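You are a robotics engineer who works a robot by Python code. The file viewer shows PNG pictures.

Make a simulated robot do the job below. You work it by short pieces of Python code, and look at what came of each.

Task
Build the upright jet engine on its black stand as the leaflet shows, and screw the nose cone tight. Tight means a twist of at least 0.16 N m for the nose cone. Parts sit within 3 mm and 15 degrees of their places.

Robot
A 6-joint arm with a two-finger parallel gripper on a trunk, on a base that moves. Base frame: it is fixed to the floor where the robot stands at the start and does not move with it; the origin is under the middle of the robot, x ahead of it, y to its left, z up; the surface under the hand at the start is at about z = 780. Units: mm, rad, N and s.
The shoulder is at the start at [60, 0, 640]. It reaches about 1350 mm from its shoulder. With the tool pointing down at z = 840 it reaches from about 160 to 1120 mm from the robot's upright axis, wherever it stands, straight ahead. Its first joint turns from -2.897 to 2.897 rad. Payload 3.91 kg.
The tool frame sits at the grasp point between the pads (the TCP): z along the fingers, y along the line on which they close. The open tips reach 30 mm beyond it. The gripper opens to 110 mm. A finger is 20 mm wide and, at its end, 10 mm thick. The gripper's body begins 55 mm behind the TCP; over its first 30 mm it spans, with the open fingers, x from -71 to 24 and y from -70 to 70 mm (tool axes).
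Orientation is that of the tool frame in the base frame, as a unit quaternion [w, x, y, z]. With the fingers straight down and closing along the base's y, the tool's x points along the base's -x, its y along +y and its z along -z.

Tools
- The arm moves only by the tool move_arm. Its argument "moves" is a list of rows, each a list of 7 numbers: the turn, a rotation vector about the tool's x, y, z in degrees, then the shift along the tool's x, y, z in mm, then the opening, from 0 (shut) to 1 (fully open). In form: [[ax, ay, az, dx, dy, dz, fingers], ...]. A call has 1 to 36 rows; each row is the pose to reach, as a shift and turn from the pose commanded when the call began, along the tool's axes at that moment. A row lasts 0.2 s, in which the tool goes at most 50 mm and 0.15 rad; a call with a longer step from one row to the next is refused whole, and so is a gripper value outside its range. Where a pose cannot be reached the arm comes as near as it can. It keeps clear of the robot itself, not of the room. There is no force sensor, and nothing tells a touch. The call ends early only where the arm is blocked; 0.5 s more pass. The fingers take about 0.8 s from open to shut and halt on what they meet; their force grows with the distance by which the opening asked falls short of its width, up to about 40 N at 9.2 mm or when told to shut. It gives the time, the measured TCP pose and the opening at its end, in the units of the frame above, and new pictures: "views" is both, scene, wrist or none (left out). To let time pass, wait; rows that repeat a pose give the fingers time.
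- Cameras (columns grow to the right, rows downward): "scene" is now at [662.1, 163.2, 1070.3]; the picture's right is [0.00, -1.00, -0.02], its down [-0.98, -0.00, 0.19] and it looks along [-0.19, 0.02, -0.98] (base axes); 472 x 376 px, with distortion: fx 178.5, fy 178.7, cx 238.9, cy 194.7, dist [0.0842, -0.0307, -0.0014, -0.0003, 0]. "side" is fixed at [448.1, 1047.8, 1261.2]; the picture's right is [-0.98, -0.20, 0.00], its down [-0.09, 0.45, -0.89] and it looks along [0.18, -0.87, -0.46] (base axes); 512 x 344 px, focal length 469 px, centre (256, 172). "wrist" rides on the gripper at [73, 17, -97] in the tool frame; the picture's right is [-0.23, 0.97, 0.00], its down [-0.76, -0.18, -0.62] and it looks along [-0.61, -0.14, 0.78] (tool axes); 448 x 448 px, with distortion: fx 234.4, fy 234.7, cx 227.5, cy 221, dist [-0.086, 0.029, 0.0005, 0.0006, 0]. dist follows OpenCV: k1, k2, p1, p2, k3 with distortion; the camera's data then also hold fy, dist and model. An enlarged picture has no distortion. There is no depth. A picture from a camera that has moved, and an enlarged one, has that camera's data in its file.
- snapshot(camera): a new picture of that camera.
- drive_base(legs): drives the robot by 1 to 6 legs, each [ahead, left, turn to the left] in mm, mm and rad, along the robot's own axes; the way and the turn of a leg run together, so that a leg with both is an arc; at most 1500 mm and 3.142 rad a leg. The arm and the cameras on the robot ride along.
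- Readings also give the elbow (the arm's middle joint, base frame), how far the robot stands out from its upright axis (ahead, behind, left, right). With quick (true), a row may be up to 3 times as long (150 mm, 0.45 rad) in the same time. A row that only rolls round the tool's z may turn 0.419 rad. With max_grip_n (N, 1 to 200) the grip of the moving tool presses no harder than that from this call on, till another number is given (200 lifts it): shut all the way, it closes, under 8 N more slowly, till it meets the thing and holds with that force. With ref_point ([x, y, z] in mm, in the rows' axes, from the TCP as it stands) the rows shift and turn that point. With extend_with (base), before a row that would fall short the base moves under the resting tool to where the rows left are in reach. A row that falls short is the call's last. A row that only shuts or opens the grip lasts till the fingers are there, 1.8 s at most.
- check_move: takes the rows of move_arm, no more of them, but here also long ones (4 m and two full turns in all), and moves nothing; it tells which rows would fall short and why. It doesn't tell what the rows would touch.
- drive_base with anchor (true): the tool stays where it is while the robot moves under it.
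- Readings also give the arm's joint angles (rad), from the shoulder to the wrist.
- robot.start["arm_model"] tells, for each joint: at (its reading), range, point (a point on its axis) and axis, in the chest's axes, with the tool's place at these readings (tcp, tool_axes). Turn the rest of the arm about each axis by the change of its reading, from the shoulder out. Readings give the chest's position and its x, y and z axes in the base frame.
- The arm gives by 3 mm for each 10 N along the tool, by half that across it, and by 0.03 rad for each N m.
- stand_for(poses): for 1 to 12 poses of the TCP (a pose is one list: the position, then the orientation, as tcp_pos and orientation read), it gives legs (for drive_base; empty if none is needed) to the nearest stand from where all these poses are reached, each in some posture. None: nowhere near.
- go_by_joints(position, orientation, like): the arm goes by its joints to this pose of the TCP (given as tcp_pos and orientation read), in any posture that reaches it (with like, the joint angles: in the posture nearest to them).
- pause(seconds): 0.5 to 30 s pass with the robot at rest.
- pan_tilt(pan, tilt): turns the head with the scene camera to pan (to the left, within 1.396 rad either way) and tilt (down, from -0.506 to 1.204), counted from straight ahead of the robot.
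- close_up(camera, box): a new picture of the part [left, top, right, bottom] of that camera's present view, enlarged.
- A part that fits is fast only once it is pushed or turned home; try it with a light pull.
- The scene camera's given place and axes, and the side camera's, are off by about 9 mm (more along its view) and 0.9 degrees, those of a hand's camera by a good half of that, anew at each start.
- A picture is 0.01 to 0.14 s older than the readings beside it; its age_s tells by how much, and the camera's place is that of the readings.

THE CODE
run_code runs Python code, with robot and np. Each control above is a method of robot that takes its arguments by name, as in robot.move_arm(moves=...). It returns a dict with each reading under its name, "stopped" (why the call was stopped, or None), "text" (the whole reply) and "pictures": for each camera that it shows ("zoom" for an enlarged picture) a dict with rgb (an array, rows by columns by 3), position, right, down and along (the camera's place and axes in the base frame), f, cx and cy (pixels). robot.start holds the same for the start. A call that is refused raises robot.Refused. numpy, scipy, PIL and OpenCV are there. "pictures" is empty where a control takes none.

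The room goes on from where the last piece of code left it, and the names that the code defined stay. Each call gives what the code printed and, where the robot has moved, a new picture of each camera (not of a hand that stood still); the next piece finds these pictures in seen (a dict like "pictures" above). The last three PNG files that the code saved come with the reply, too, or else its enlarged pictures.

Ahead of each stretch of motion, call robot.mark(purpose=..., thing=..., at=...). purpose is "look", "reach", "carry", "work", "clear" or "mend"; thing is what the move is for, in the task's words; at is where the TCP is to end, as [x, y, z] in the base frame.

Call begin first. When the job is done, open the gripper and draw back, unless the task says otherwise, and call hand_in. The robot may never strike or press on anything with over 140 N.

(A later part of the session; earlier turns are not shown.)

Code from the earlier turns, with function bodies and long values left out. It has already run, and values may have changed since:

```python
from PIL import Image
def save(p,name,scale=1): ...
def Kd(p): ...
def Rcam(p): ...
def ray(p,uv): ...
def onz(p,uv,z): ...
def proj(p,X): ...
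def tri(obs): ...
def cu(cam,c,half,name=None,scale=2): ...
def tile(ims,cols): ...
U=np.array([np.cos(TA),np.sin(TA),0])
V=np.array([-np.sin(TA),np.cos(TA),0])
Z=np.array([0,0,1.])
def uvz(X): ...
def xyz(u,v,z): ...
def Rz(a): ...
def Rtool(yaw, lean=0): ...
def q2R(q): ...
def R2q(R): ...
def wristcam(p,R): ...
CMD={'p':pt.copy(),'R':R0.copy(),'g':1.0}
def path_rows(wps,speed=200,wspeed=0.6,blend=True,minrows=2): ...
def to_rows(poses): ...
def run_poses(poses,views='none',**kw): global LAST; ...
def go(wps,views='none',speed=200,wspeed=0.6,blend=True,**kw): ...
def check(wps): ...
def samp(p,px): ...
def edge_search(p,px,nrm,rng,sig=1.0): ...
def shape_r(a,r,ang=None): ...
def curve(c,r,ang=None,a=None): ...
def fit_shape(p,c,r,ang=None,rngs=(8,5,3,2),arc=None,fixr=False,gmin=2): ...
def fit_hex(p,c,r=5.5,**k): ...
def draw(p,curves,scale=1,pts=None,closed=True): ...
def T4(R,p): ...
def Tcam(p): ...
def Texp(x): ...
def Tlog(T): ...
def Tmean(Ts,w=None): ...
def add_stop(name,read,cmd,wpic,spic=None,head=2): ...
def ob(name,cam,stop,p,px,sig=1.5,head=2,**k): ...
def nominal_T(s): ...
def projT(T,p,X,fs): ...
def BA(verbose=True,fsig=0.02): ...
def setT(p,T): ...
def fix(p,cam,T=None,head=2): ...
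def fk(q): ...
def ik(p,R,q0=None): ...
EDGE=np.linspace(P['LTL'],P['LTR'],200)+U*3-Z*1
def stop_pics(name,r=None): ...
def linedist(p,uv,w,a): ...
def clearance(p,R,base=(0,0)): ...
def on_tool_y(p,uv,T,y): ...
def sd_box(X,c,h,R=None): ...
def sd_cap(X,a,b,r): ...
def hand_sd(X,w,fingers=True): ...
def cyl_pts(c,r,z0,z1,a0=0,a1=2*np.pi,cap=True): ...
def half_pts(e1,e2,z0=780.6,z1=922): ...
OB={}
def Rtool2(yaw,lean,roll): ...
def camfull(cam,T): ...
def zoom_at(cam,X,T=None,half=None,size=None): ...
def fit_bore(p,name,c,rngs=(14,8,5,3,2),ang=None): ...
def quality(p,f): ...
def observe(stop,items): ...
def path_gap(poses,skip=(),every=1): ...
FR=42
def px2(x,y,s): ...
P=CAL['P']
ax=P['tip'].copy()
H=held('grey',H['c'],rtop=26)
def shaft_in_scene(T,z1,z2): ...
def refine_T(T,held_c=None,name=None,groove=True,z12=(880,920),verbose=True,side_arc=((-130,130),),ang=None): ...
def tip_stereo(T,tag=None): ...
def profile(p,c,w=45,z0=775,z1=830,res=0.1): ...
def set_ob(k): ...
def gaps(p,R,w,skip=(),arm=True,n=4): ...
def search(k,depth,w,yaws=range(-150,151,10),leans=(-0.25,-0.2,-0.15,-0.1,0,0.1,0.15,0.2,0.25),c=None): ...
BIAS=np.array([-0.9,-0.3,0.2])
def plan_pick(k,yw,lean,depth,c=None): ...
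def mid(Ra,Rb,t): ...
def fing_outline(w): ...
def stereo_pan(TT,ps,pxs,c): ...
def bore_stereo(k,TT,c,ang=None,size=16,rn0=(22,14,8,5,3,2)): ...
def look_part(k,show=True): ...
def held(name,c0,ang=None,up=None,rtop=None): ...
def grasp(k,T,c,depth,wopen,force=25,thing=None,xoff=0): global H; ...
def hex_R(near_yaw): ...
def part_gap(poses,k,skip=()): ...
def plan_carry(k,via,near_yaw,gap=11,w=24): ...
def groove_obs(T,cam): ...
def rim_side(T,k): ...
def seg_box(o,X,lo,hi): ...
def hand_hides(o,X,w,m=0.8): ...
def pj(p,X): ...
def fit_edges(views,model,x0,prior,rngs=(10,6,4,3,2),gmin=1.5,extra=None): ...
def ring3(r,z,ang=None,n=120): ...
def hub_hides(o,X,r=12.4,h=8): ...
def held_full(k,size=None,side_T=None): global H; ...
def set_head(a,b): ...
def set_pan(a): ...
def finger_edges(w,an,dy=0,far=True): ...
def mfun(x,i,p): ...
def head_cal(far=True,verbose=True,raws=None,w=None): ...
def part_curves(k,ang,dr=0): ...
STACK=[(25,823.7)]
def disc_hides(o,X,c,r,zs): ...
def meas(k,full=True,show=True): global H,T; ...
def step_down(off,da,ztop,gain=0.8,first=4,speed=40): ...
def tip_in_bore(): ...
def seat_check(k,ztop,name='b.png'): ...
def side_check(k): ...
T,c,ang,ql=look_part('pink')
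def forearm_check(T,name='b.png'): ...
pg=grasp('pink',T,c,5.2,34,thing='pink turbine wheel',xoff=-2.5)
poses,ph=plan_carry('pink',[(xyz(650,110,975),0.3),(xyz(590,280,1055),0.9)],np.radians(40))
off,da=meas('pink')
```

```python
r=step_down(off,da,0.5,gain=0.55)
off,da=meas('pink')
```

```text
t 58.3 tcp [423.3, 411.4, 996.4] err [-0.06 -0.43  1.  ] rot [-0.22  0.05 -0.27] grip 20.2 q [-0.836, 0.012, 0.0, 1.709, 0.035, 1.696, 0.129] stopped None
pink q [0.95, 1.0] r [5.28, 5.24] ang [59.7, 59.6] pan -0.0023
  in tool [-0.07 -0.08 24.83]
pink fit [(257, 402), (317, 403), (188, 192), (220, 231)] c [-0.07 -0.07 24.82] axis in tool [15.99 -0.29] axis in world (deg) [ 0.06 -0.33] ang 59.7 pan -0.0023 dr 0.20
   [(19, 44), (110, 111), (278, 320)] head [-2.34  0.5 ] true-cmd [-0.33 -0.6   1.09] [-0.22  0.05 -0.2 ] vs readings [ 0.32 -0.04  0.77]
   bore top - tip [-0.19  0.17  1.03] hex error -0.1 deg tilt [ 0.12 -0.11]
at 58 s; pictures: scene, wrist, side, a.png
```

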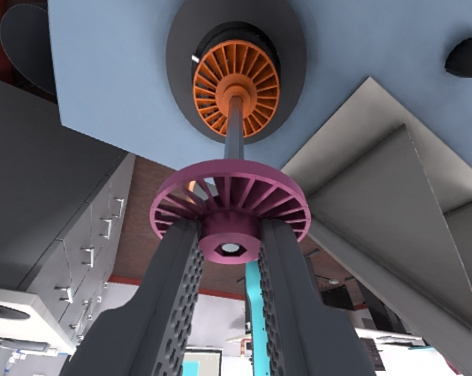

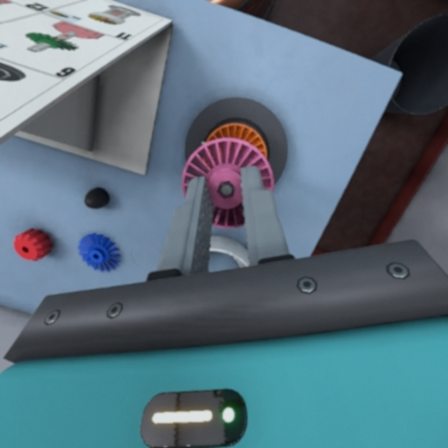

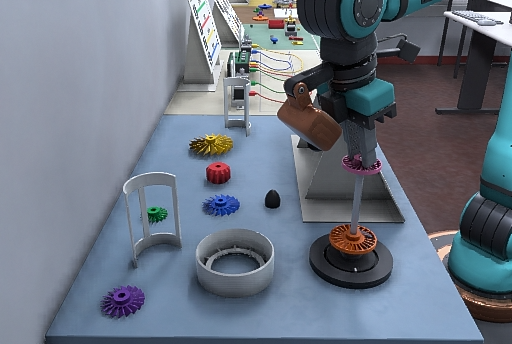

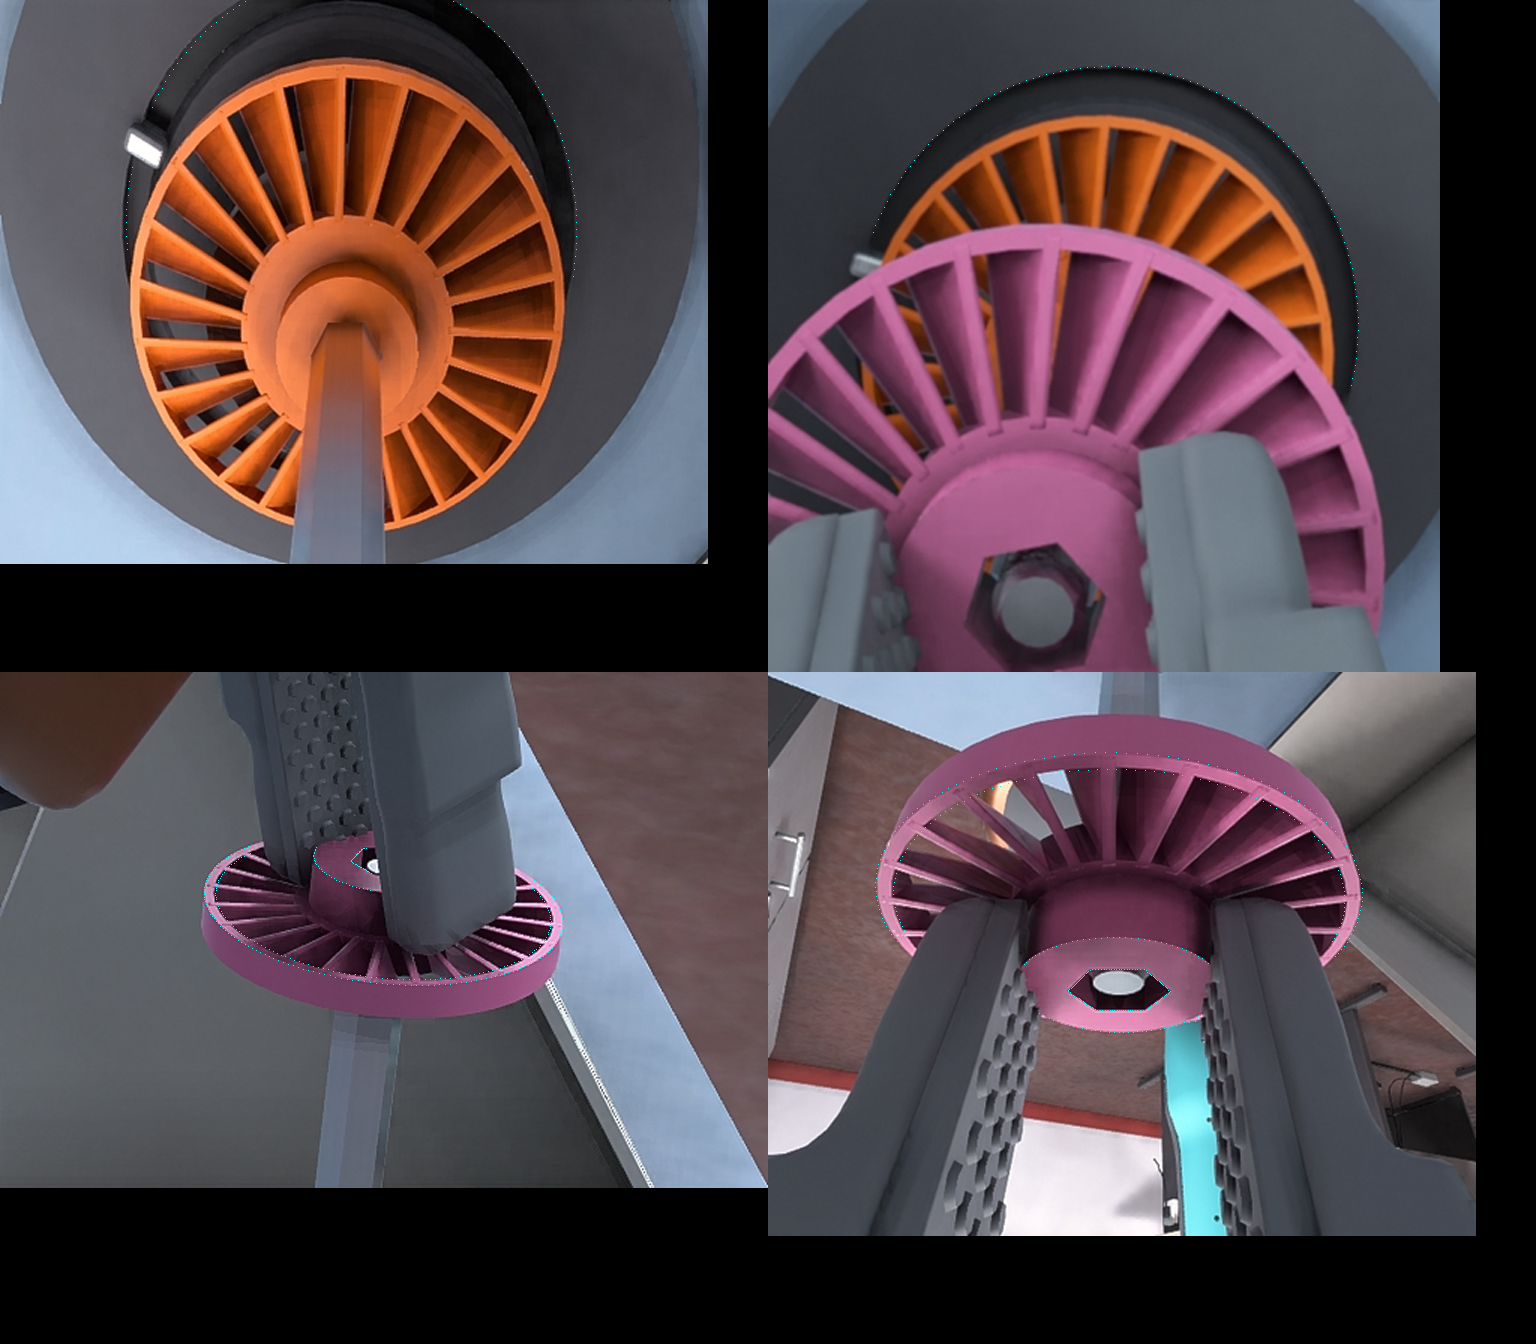

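```python
def slide(k,off,ztop,gain=0.5):
    c=-gain*off*[1,1,0] if np.hypot(*off[:2])>0.35 else np.zeros(3);p1=CMD['p']+c;R=CMD['R'];dz=off[2]-ztop
    r=go([(p1-Z*0.7,R,0,10),(p1-Z*min(11,dz-1),R,0,22),(p1-Z*dz,R,0,55)])
    c0=H['c'].copy();held_full(k);print('moved in the grip',H['c']-c0);return r,np.linalg.norm(H['c']-c0)
def release(k,thing,w,ztop):
    robot.mark(purpose='clear',thing=thing,at=CMD['p'].tolist())
    r=run_poses([(CMD['p'],CMD['R'],w/110)]);return seat_check(k,ztop)
r,mv=slide('pink',off,-74)
if not r['stopped'] and mv<1: release('pink','pink turbine wheel',34,851.7)
```

```text
t 61.0 tcp [422.0, 410.4, 921.9] err [-1.36 -1.43  1.53] rot [ 0.15 -0.16  0.07] grip 20.2 q [-0.838, 0.028, 0.0, 1.829, 0.033, 1.557, 0.117] stopped None
pink fit [(208, 339), (246, 326), (122, 145), (117, 150)] c [-0.09 -0.   24.83] axis in tool [16.07 -0.35] axis in world (deg) [ 0.04 -0.42] ang 59.8 pan -0.0029 dr 0.16
moved in the grip [-0.01  0.07  0.01]
t 61.7 tcp [421.7, 409.3, 920.2] err [-1.66 -2.53 -0.17] rot [ 0.11 -0.05  0.07] grip 33.9 q [-0.836, 0.026, 0.0, 1.833, 0.033, 1.557, 0.115] stopped None
pink top at 851.6 (expected 851.7), sideways 0.1 [(422, 491)]
at 62 s; pictures: scene, wrist, side, b.png
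```

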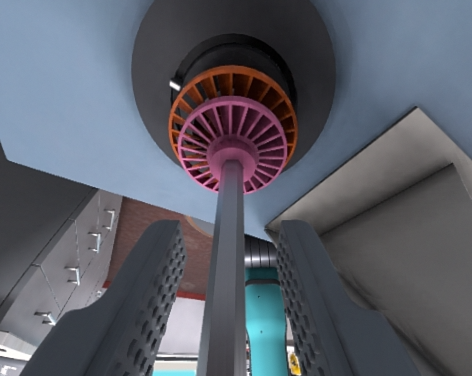

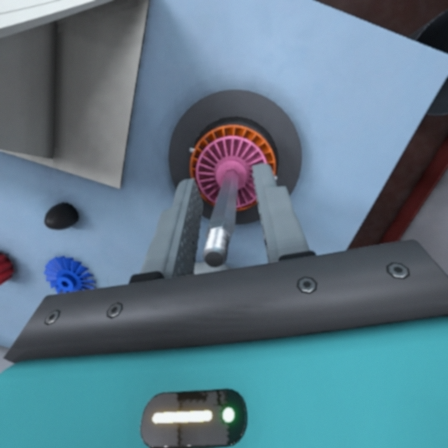

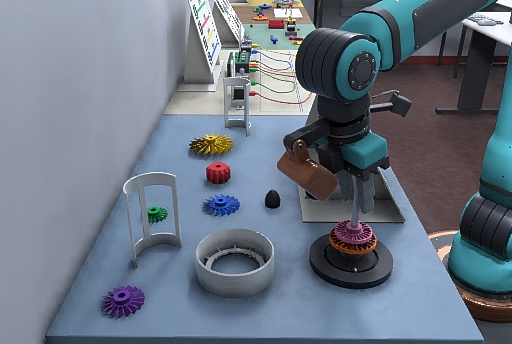

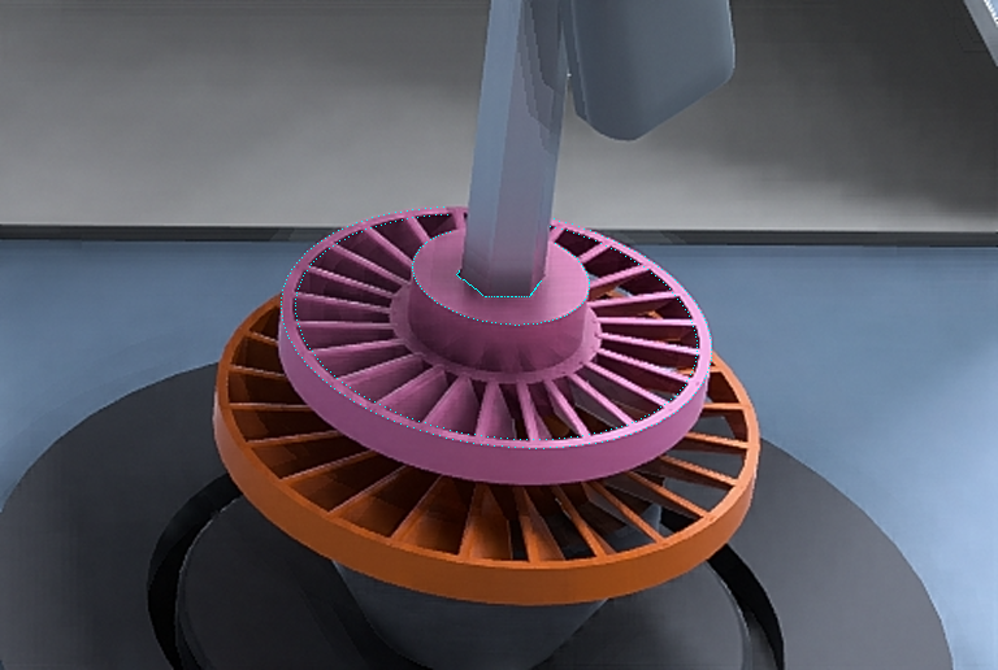

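```python
STACK.append((29.5,843.7));OB['stack']=cyl_pts(ax,37.5,793,852)
side_check('red')
pg,Rg=plan_pick('red',15,0,16);Ra=CMD['R'];g=70/110
wps=[(CMD['p']+Z*85+U*12+V*7,Ra,0.36,160),(xyz(630,260,1010),mid(Ra,Rg,0.6),0.5),(xyz(720,55,915),Rg,g),(pg+Z*52-BIAS,Rg,g,130),(pg+Z*28-BIAS,Rg,g,60)]
poses=path_rows(wps,220,0.65);pgap=path_gap(poses);print(len(poses),pgap,gaps(pg,Rg,70))
assert pgap[0][1][0]>7
robot.mark(purpose='reach',thing='red combustor',at=pg.tolist())
r=run_poses(poses)
head_cal()
T,c,ang,ql=look_part('red')
```

```text
red side check: moved [ 0.11 -0.22  0.  ] q 1.00 None
18 [('shaft/finger', (8.9, 3)), ('shaft/body', (14.1, 0)), ('red/finger', (14.2, 17)), ('shaft/wrist', (40.8, 0)), ('stack/finger', (44.9, 0))] {'red/finger': 8.0, 'blue/finger': 29.7, 'leaflet/forearm': 34.3, 'yellow/finger': 52.9}
t 65.8 tcp [708.3, 172.4, 855.8] err [-0.99 -0.35  0.53] rot [-0.05  0.22 -0.03] grip 70.4 q [-0.258, 0.161, 0.0, 1.778, 0.003, 1.203, -0.188] stopped None
head pan -0.0011 tilt 0.0009 dy 0.16 [(20, 40), (40, 40)]
red q [1.0, 1.0] r [6.14, 6.15] ang None pan -0.0008
  seen - model [-0.03  0.71  0.28] in tool [-0.24  0.72 41.74]
at 66 s; pictures: scene, wrist, side, a.png
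```

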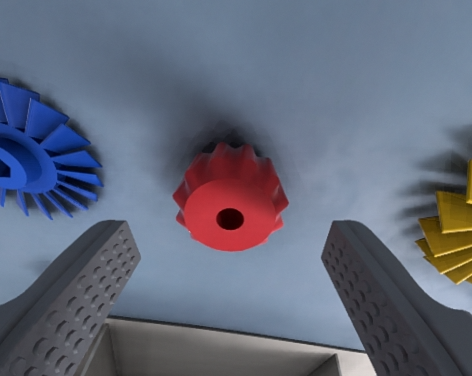

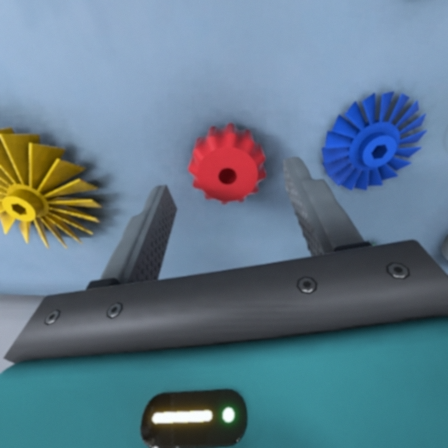

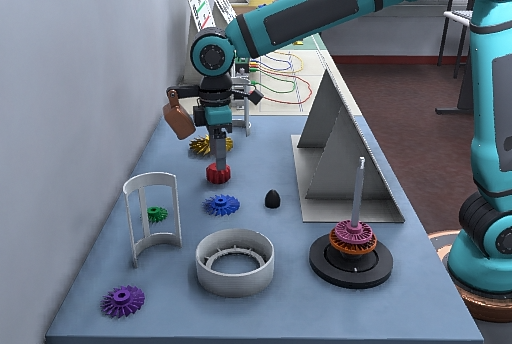

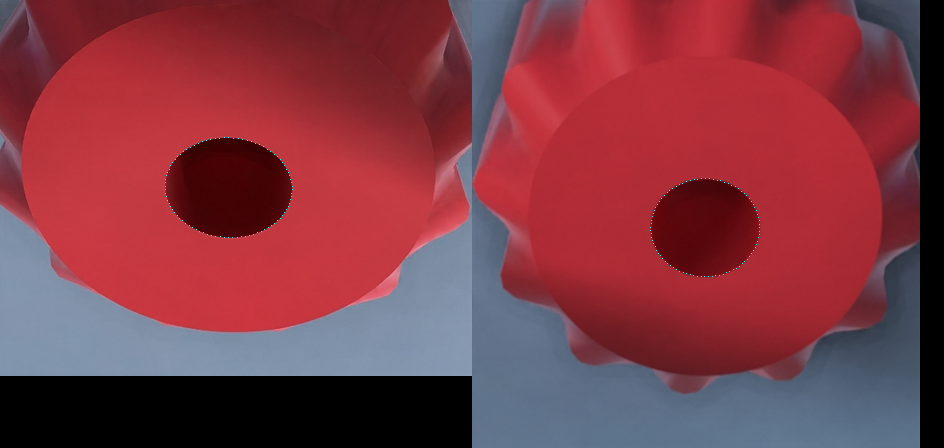

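```python
pg=grasp('red',T,c,15,64,thing='red combustor')
head_cal(far=False);held_full('red');save(tile(H['ims'],2),'a.png')
poses,ph=plan_carry('red',[(xyz(680,130,985),0.3),(xyz(585,280,1062),0.9)],np.radians(40),w=54)
```

```text
t 68.0 tcp [706.9, 172.8, 827.9] err [-2.29 -0.7  -0.63] rot [-0.05  0.22 -0.03] grip 51.7 q [-0.26, 0.173, 0.0, 1.815, 0.002, 1.155, -0.187] stopped None
red q [1.0, 1.0] r [6.14, 6.15] ang None pan -0.0009
  in tool [-1.7  -0.04 14.85]
head pan -0.0009 tilt 0.0006 dy -0.00 [(19, 20), (20, 20)]
red fit [(235, 237), (235, 236), (220, 221), (234, 235)] c [-1.72 -0.03 14.9 ] axis in tool [0.24 0.13] axis in world (deg) [-0.28  0.01] ang None pan -0.0009 dr 0.00
19 [('shaft/finger', (35.9, 18)), ('leaflet/forearm', (38.4, 0)), ('blue/finger', (39.3, 0)), ('leaflet/finger', (62.3, 13)), ('leaflet/body', (62.4, 18))] [('shaft', (11.2, 18)), ('blue', (45.3, 0)), ('leaflet', (74.6, 10)), ('yellow', (78.1, 0))]
at 68 s; pictures: scene, wrist, side, a.png
```

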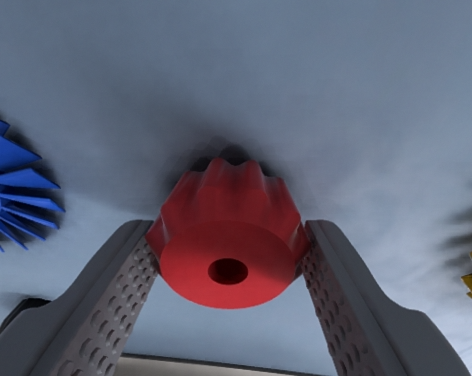

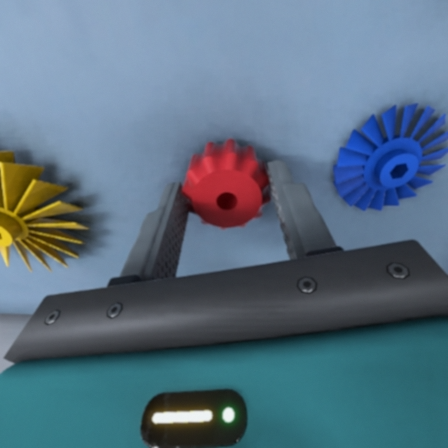

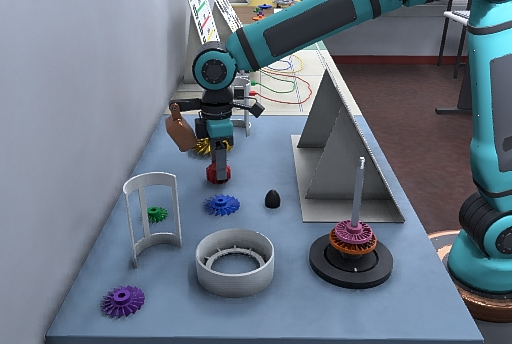

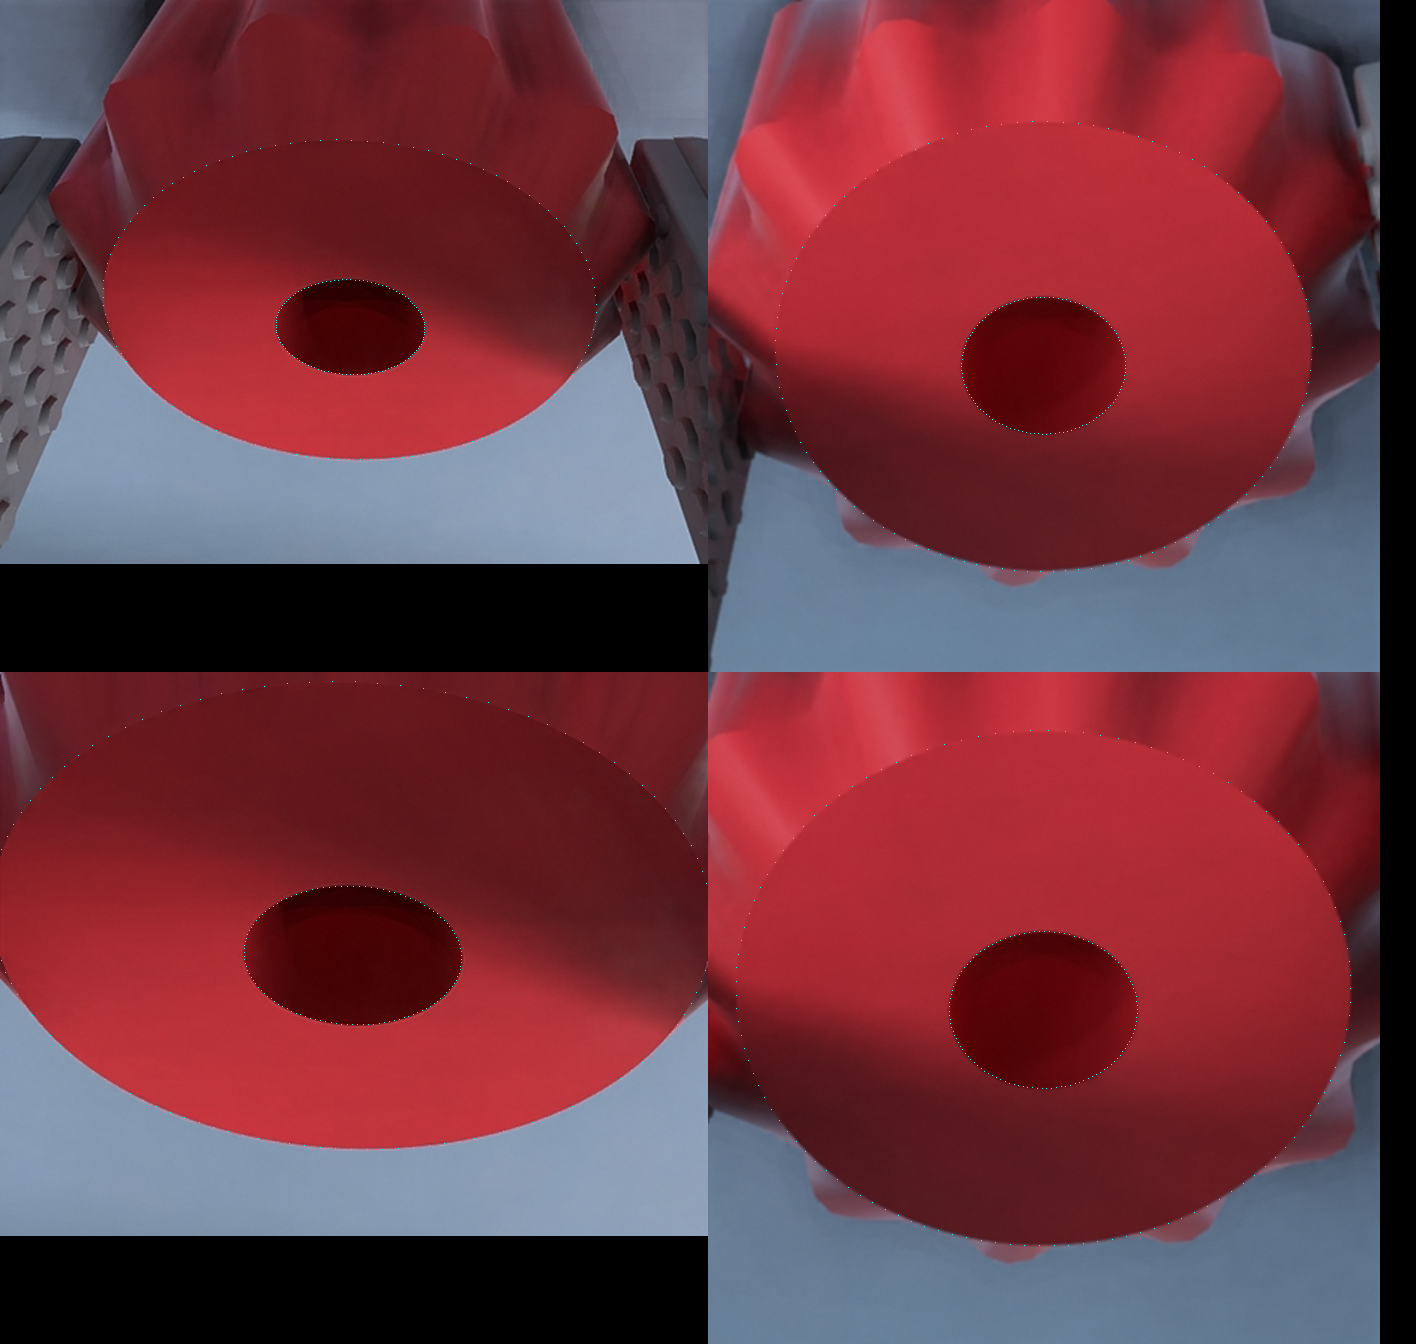

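```python
ESTAND=np.array([-0.4,-0.9,0.4])
poses,ph=plan_carry('red',[(xyz(680,130,985),0.3),(xyz(585,280,1062),0.9)],np.radians(40),w=54,gap=8)
robot.mark(purpose='carry',thing='red combustor',at=(ph-Z*105).tolist())
r=run_poses(poses)
off,da=meas('red')
```

```text
19 [('shaft/finger', (33.5, 18)), ('leaflet/forearm', (38.4, 0)), ('blue/finger', (39.3, 0)), ('leaflet/body', (60.5, 18)), ('leaflet/finger', (61.9, 13))] [('shaft', (8.2, 18)), ('blue', (45.3, 0)), ('leaflet', (74.6, 10)), ('yellow', (78.1, 0))]
t 72.2 tcp [415.5, 404.7, 1030.1] err [-1.66 -1.61  1.99] rot [ 0.22  0.08 -0.12] grip 51.7 q [-0.85, -0.099, 0.0, 1.752, 0.002, 1.485, 0.155] stopped None
red q [1.0, 1.0] r [6.14, 6.13] ang None pan -0.0025
  in tool [-1.77 -0.04 14.92]
red fit [(236, 240), (239, 240), (220, 222), (238, 238)] c [-1.76 -0.03 14.89] axis in tool [0.17 0.05] axis in world (deg) [-0.16 -0.07] ang None pan -0.0027 dr 0.00
   [(25, 44), (128, 128), (199, 202)] head [-2.69  0.79] true-cmd [-0.83 -1.88  0.7 ] [ 0.1   0.13 -0.07] vs readings [ 0.51 -0.64  0.17]
   bore top - tip [-0.43 -0.93 42.3 ] hex error 0.0 deg tilt [-0.03 -0.17]
at 72 s; pictures: scene, wrist, side, a.png
```

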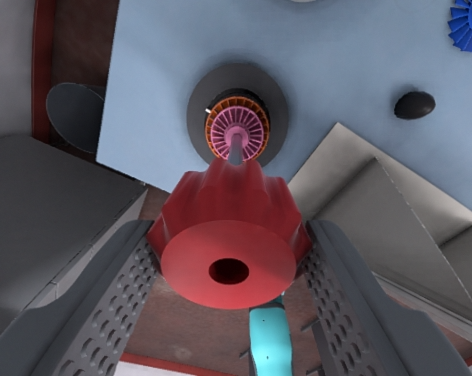

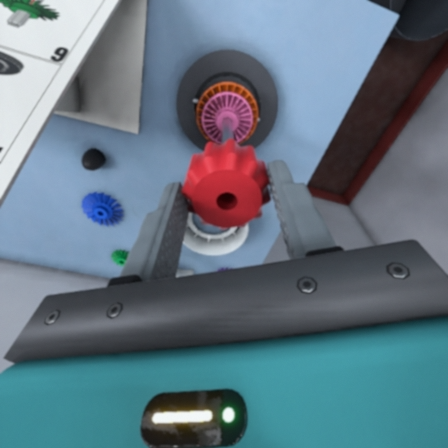

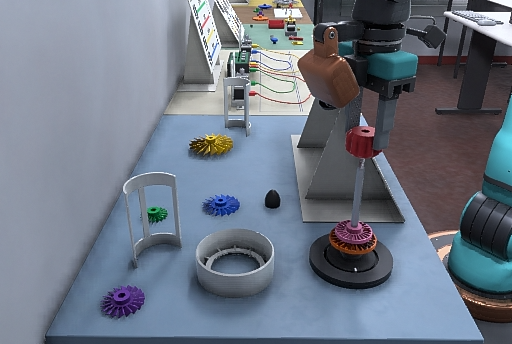

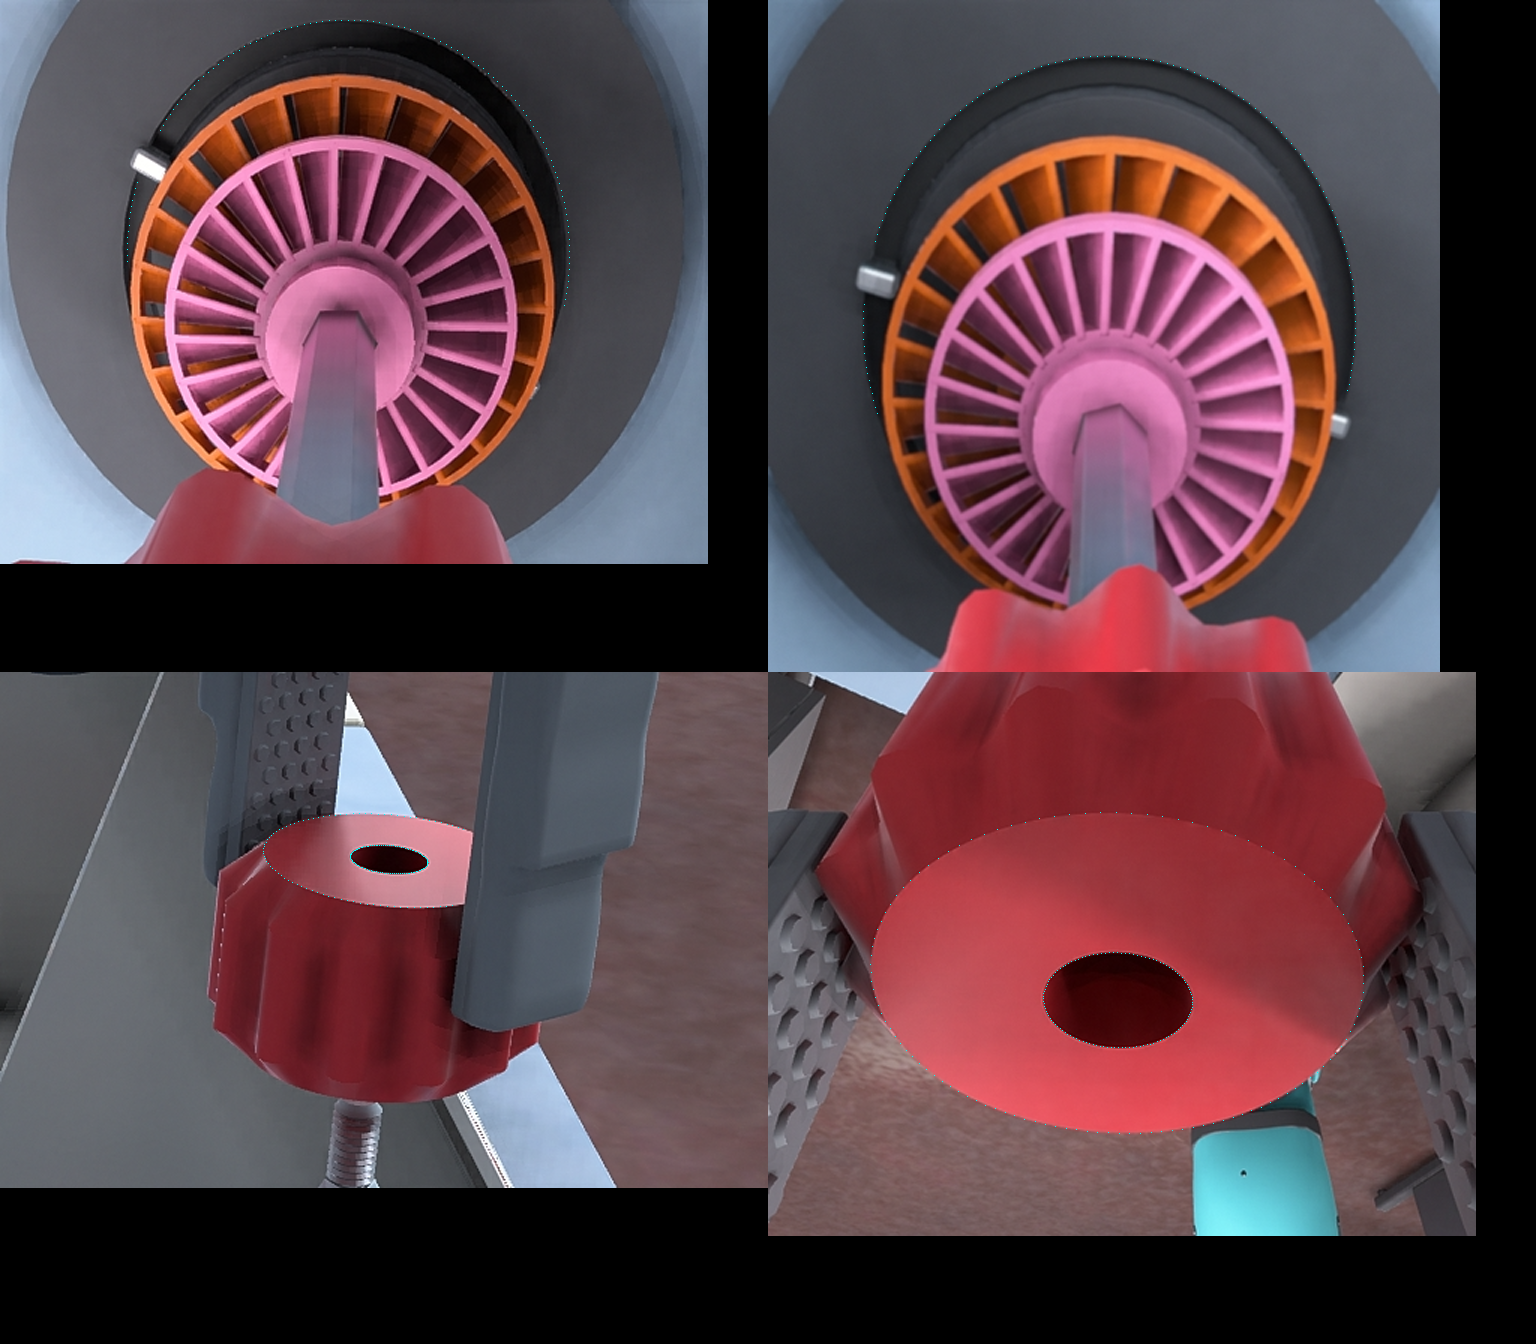

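```python
r=step_down(off,da,21.5,gain=0.65)
off,da=meas('red',show=False)
Image.fromarray(H['ims'][1]).save('a.png')
```

```text
t 73.6 tcp [415.8, 407.9, 1007.3] err [-1.64  0.98 -0.  ] rot [ 0.22  0.08 -0.12] grip 51.7 q [-0.853, -0.098, 0.0, 1.789, 0.002, 1.447, 0.159] stopped None
red q [1.0, 1.0] r [6.13, 6.14] ang None pan -0.0026
  in tool [-1.79 -0.05 14.93]
red fit [(232, 240), (239, 239), (217, 221), (238, 238)] c [-1.77 -0.03 14.9 ] axis in tool [0.17 0.04] axis in world (deg) [-0.16 -0.08] ang None pan -0.0027 dr 0.00
   [(33, 65), (126, 126), (199, 203)] head [-2.69  0.69] true-cmd [-1.6  -0.68  0.87] [ 0.09  0.09 -0.14] vs readings [ 0.08 -0.77  0.76]
   bore top - tip [-0.91  0.87 21.66] hex error 0.0 deg tilt [-0.07 -0.16]
at 74 s; pictures: scene, wrist, side, a.png
```

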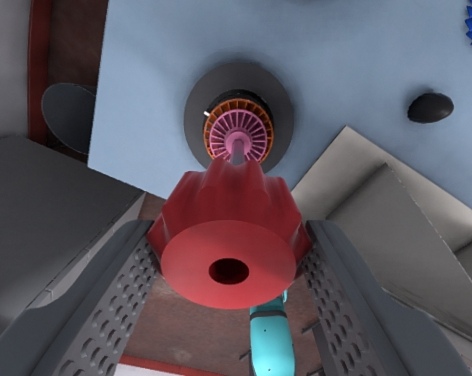

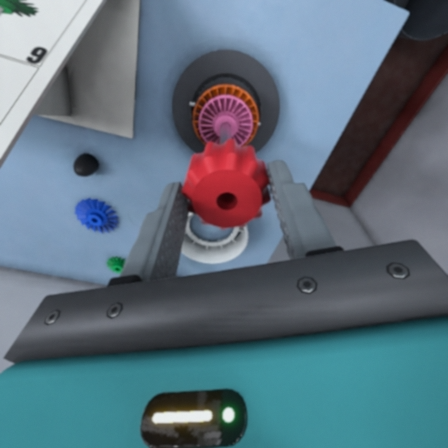

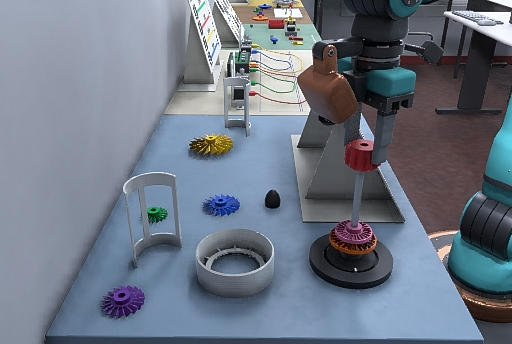

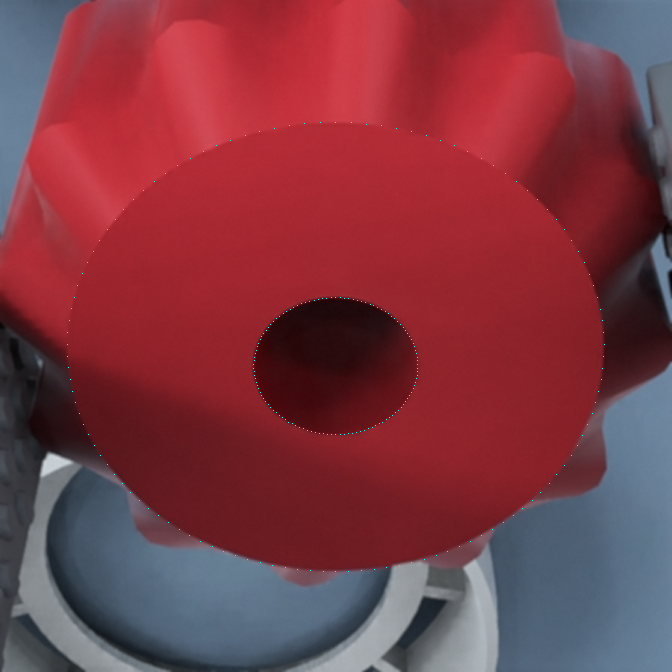

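```python
r,mv=slide('red',off,-62,gain=0.25)
if not r['stopped'] and mv<1: release('red','red combustor',62,885.6)
```

```text
t 76.3 tcp [417.0, 405.5, 924.3] err [-0.66 -1.2   0.65] rot [ 0.22  0.08 -0.12] grip 51.7 q [-0.852, -0.082, 0.0, 1.927, 0.002, 1.293, 0.155] stopped None
red fit [(168, 187), (179, 188), (145, 162), (168, 185)] c [-1.76 -0.03 14.93] axis in tool [0.13 0.03] axis in world (deg) [-0.12 -0.06] ang None pan -0.0028 dr 0.00
moved in the grip [0.01 0.   0.03]
t 76.9 tcp [417.2, 405.7, 923.9] err [-0.46 -1.    0.25] rot [ 0.22  0.08 -0.12] grip 61.7 q [-0.852, -0.08, 0.0, 1.925, 0.002, 1.293, 0.155] stopped None
red top at 885.2 (expected 885.6), sideways -0.2 [(128, 140)]
at 77 s; pictures: scene, wrist, side, b.png
```

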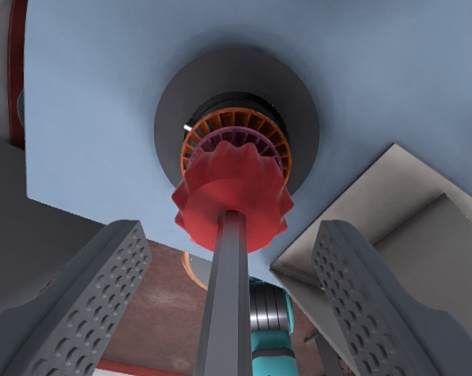

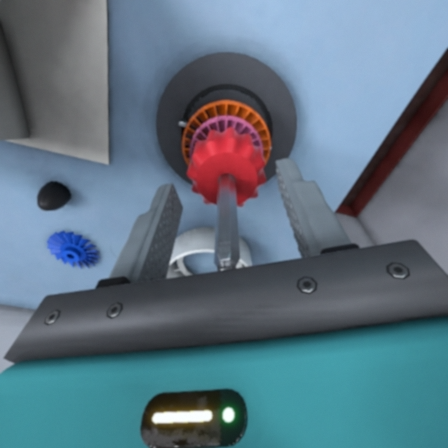

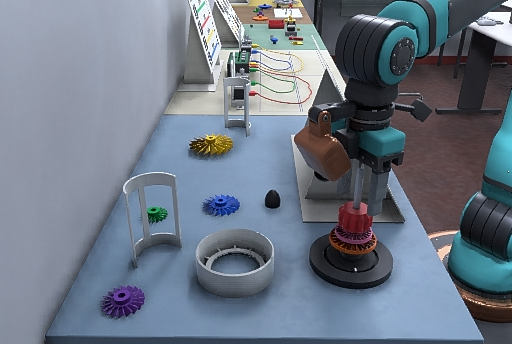

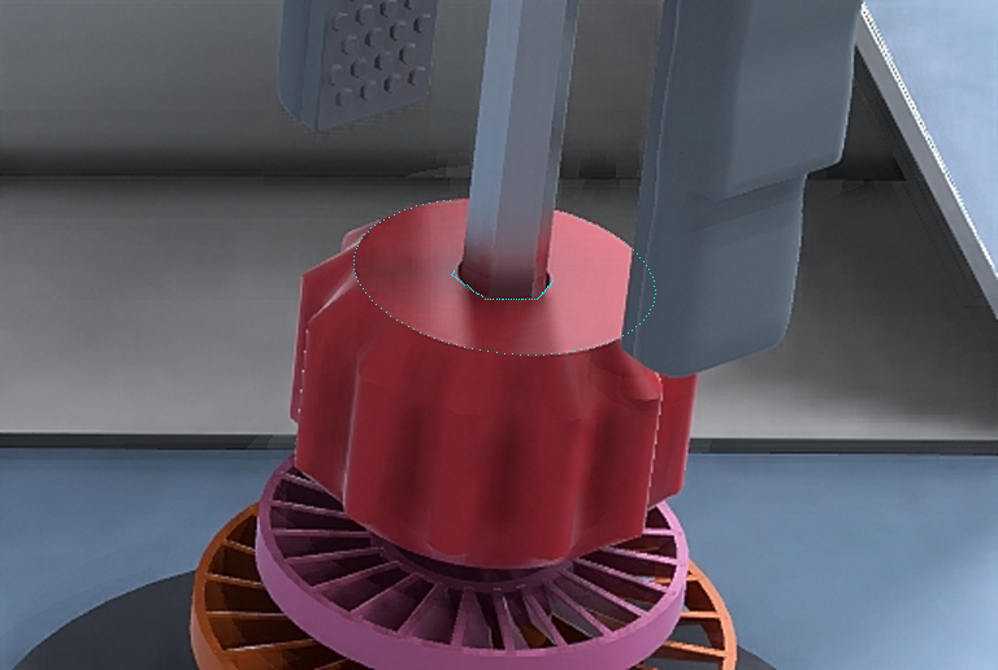

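```python
STACK.append((27,880));OB['stack']=np.vstack([cyl_pts(ax,37.5,793,838),cyl_pts(ax,29,838,886)])
for yw,l in[(-90.6,0),(-90.6,-0.1),(-100,0),(-100,-0.05),(-95,-0.08),(-120.6,-0.1)]:
    p,R=plan_pick('green',yw,l,6);print(yw,l,gaps(p,R,40,skip=('green',)))
zs=zoom_at('side',P['green'])[1];save(draw(zs,[curve(P['green'],5.25,np.radians(40.1)),curve(P['green'],12)],2),'a.png')
pg,Rg=plan_pick('green',-96,-0.07,6);Ra=CMD['R'];g=40/110
wps=[(CMD['p']+Z*85+U*12+V*7,Ra,0.5,160),(xyz(640,290,1030),mid(Ra,Rg,0.35),0.42),(xyz(780,170,960),mid(Ra,Rg,0.92),g),(pg+Z*55-BIAS-V*6-U*8,Rg,g,130),(pg+Z*18-BIAS,Rg,g,70)]
poses=path_rows(wps,220,0.65);pgap=path_gap(poses);print(len(poses),pgap,check([w for w in wps]))
```

```text
-90.6 0 {'A/wcam': 10.4, 'wall/body': 20.8, 'wall/wrist': 25.0, 'wall/wcam': 50.2}
-90.6 -0.1 {'A/wcam': 20.2, 'wall/body': 20.8, 'wall/wrist': 25.2, 'wall/wcam': 50.3}
-100 0 {'wall/body': 17.9, 'A/wcam': 22.8, 'wall/wrist': 25.0, 'wall/wcam': 37.6}
-100 -0.05 {'wall/body': 18.6, 'A/wcam': 26.2, 'wall/wrist': 27.0, 'wall/wcam': 38.7}
-95 -0.08 {'wall/body': 19.8, 'A/wcam': 22.8, 'wall/wrist': 26.6, 'wall/wcam': 45.1}
-120.6 -0.1 {'wall/wcam': 20.5, 'wall/body': 22.9, 'A/body': 36.7, 'wall/wrist': 36.9}
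27 [('green/finger', (13.7, 26)), ('shaft/body', (15.4, 0)), ('stack/finger', (16.4, 0)), ('wall/body', (18.6, 26)), ('shaft/finger', (19.7, 3))] every row is in reach
at 77 s; pictures: scene, wrist, side, a.png
```

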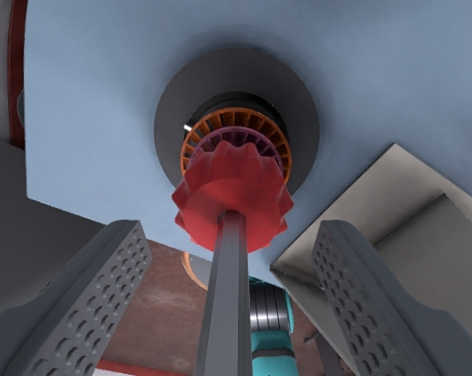

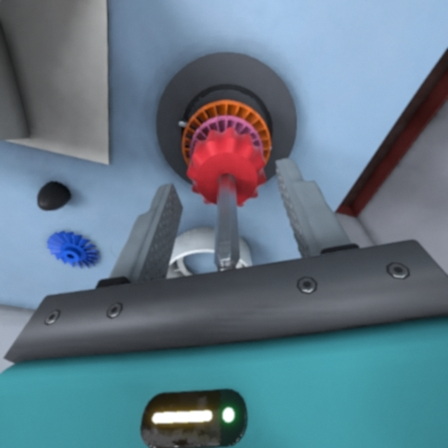

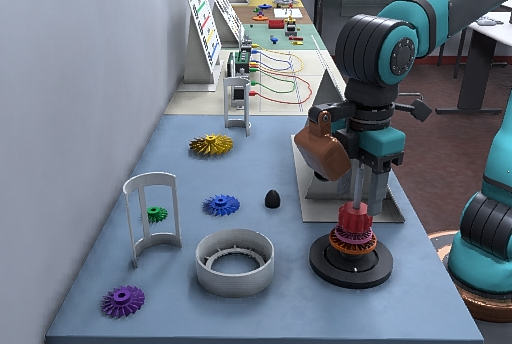

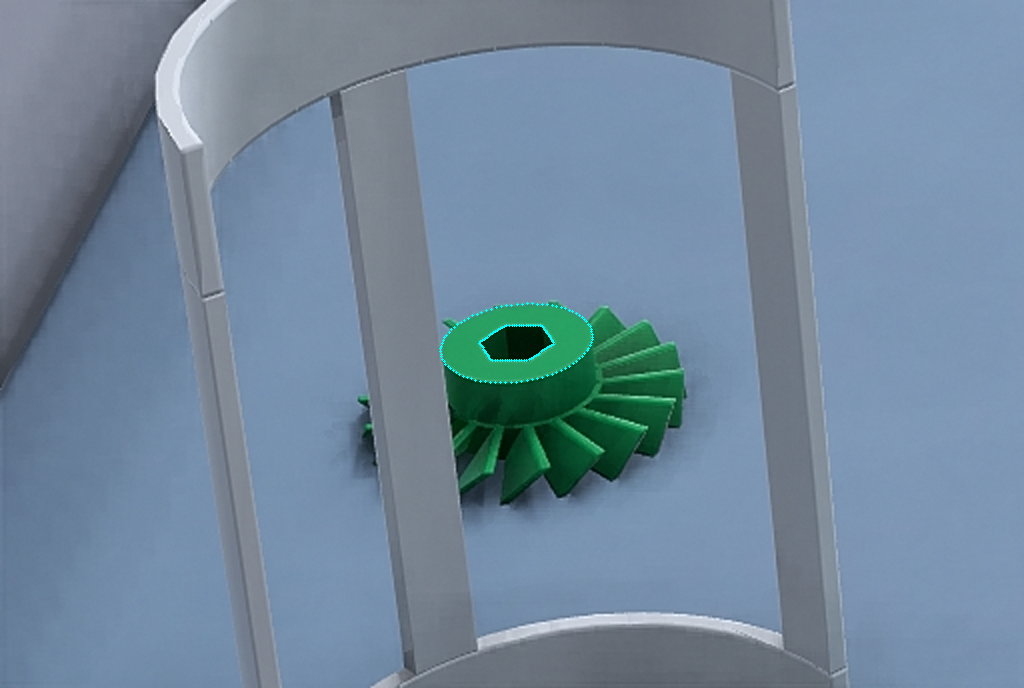

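```python
pg,Rg=plan_pick('green',-98,0,6.3)
wps=[(CMD['p']+Z*85+U*12+V*7,Ra,0.5,160),(xyz(640,290,1030),mid(Ra,Rg,0.35),0.42),(xyz(780,170,960),mid(Ra,Rg,0.92),g),(pg+Z*55-BIAS-V*4-U*6,Rg,g,130),(pg+Z*18-BIAS,Rg,g,70)]
poses=path_rows(wps,220,0.68);pgap=path_gap(poses);print(len(poses),pgap)
assert pgap[0][1][0]>10
robot.mark(purpose='reach',thing='green compressor wheel',at=pg.tolist())
r=run_poses(poses)
head_cal()
T,c,ang,ql=look_part('green')
```

```text
27 [('green/finger', (13.5, 26)), ('shaft/body', (15.1, 0)), ('stack/finger', (16.2, 0)), ('wall/body', (17.4, 26)), ('shaft/finger', (19.6, 3))]
t 82.8 tcp [791.2, 338.1, 835.2] err [-1.09 -0.82  0.14] rot [0.   0.   0.07] grip 40.7 q [-0.435, 0.386, 0.0, 1.504, 0.0, 1.248, 1.957] stopped None
head pan 0.0013 tilt -0.0071 dy -0.11 [(40, 40), (40, 40)]
green q [1.0, 1.0] r [5.2, 5.25] ang [40.1, 40.2] pan 0.0016
  seen - model [0.85 0.13 0.27] in tool [-0.1   1.3  41.36]
at 83 s; pictures: scene, wrist, side, a.png
```

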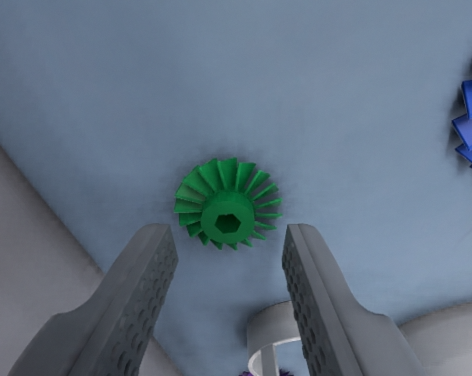

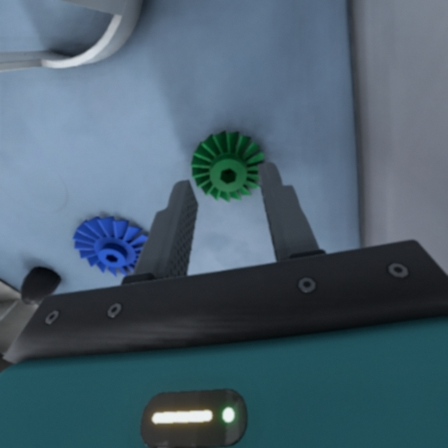

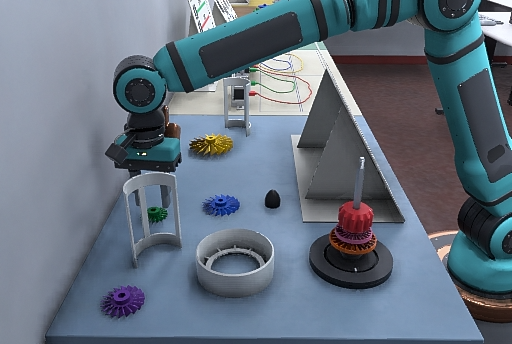

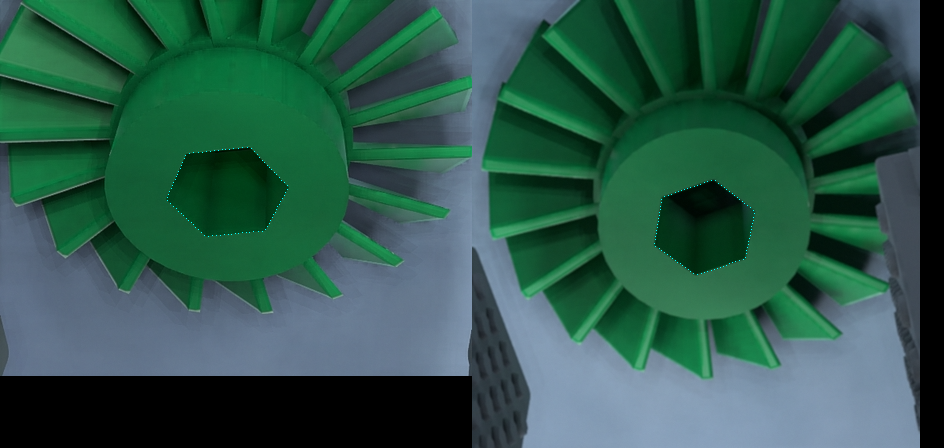

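```python
pg=grasp('green',T,c,6.2,34,thing='green compressor wheel')
head_cal(far=False);held_full('green');save(tile(H['ims'],2),'a.png')
ESTAND=np.array([-0.7,-1.1,0.5])
poses,ph=plan_carry('green',[(xyz(770,170,960),0.1),(xyz(690,230,1035),0.5),(xyz(570,300,1052),0.95)],np.radians(-20))
```

```text
t 85.0 tcp [791.4, 339.0, 817.3] err [-2.2   0.12 -0.2 ] rot [-0.33  0.32  0.07] grip 20.0 q [-0.435, 0.398, 0.0, 1.518, -0.003, 1.227, 1.958] stopped None
green q [0.93, 1.0] r [5.27, 5.2] ang [58.9, 58.7] pan 0.0021
  in tool [-0.82 -0.12 23.3 ]
head pan 0.0021 tilt -0.0071 dy 0.00 [(20, 20), (18, 19)]
green fit [(172, 197), (137, 188)] c [-0.82 -0.12 23.31] axis in tool [-0.53 -0.58] axis in world (deg) [-0.56 -0.56] ang 58.8 pan 0.0020 dr 0.00
21 [('wall/body', (16.1, 0)), ('shaft/finger', (18.0, 20)), ('A/wcam', (22.1, 0)), ('wall/wrist', (22.8, 0)), ('wall/wcam', (38.0, 0))] [('shaft', (10.9, 20)), ('A', (61.5, 3)), ('wall', (62.9, 0)), ('blue', (69.2, 0))]
at 85 s; pictures: scene, wrist, side, a.png
```

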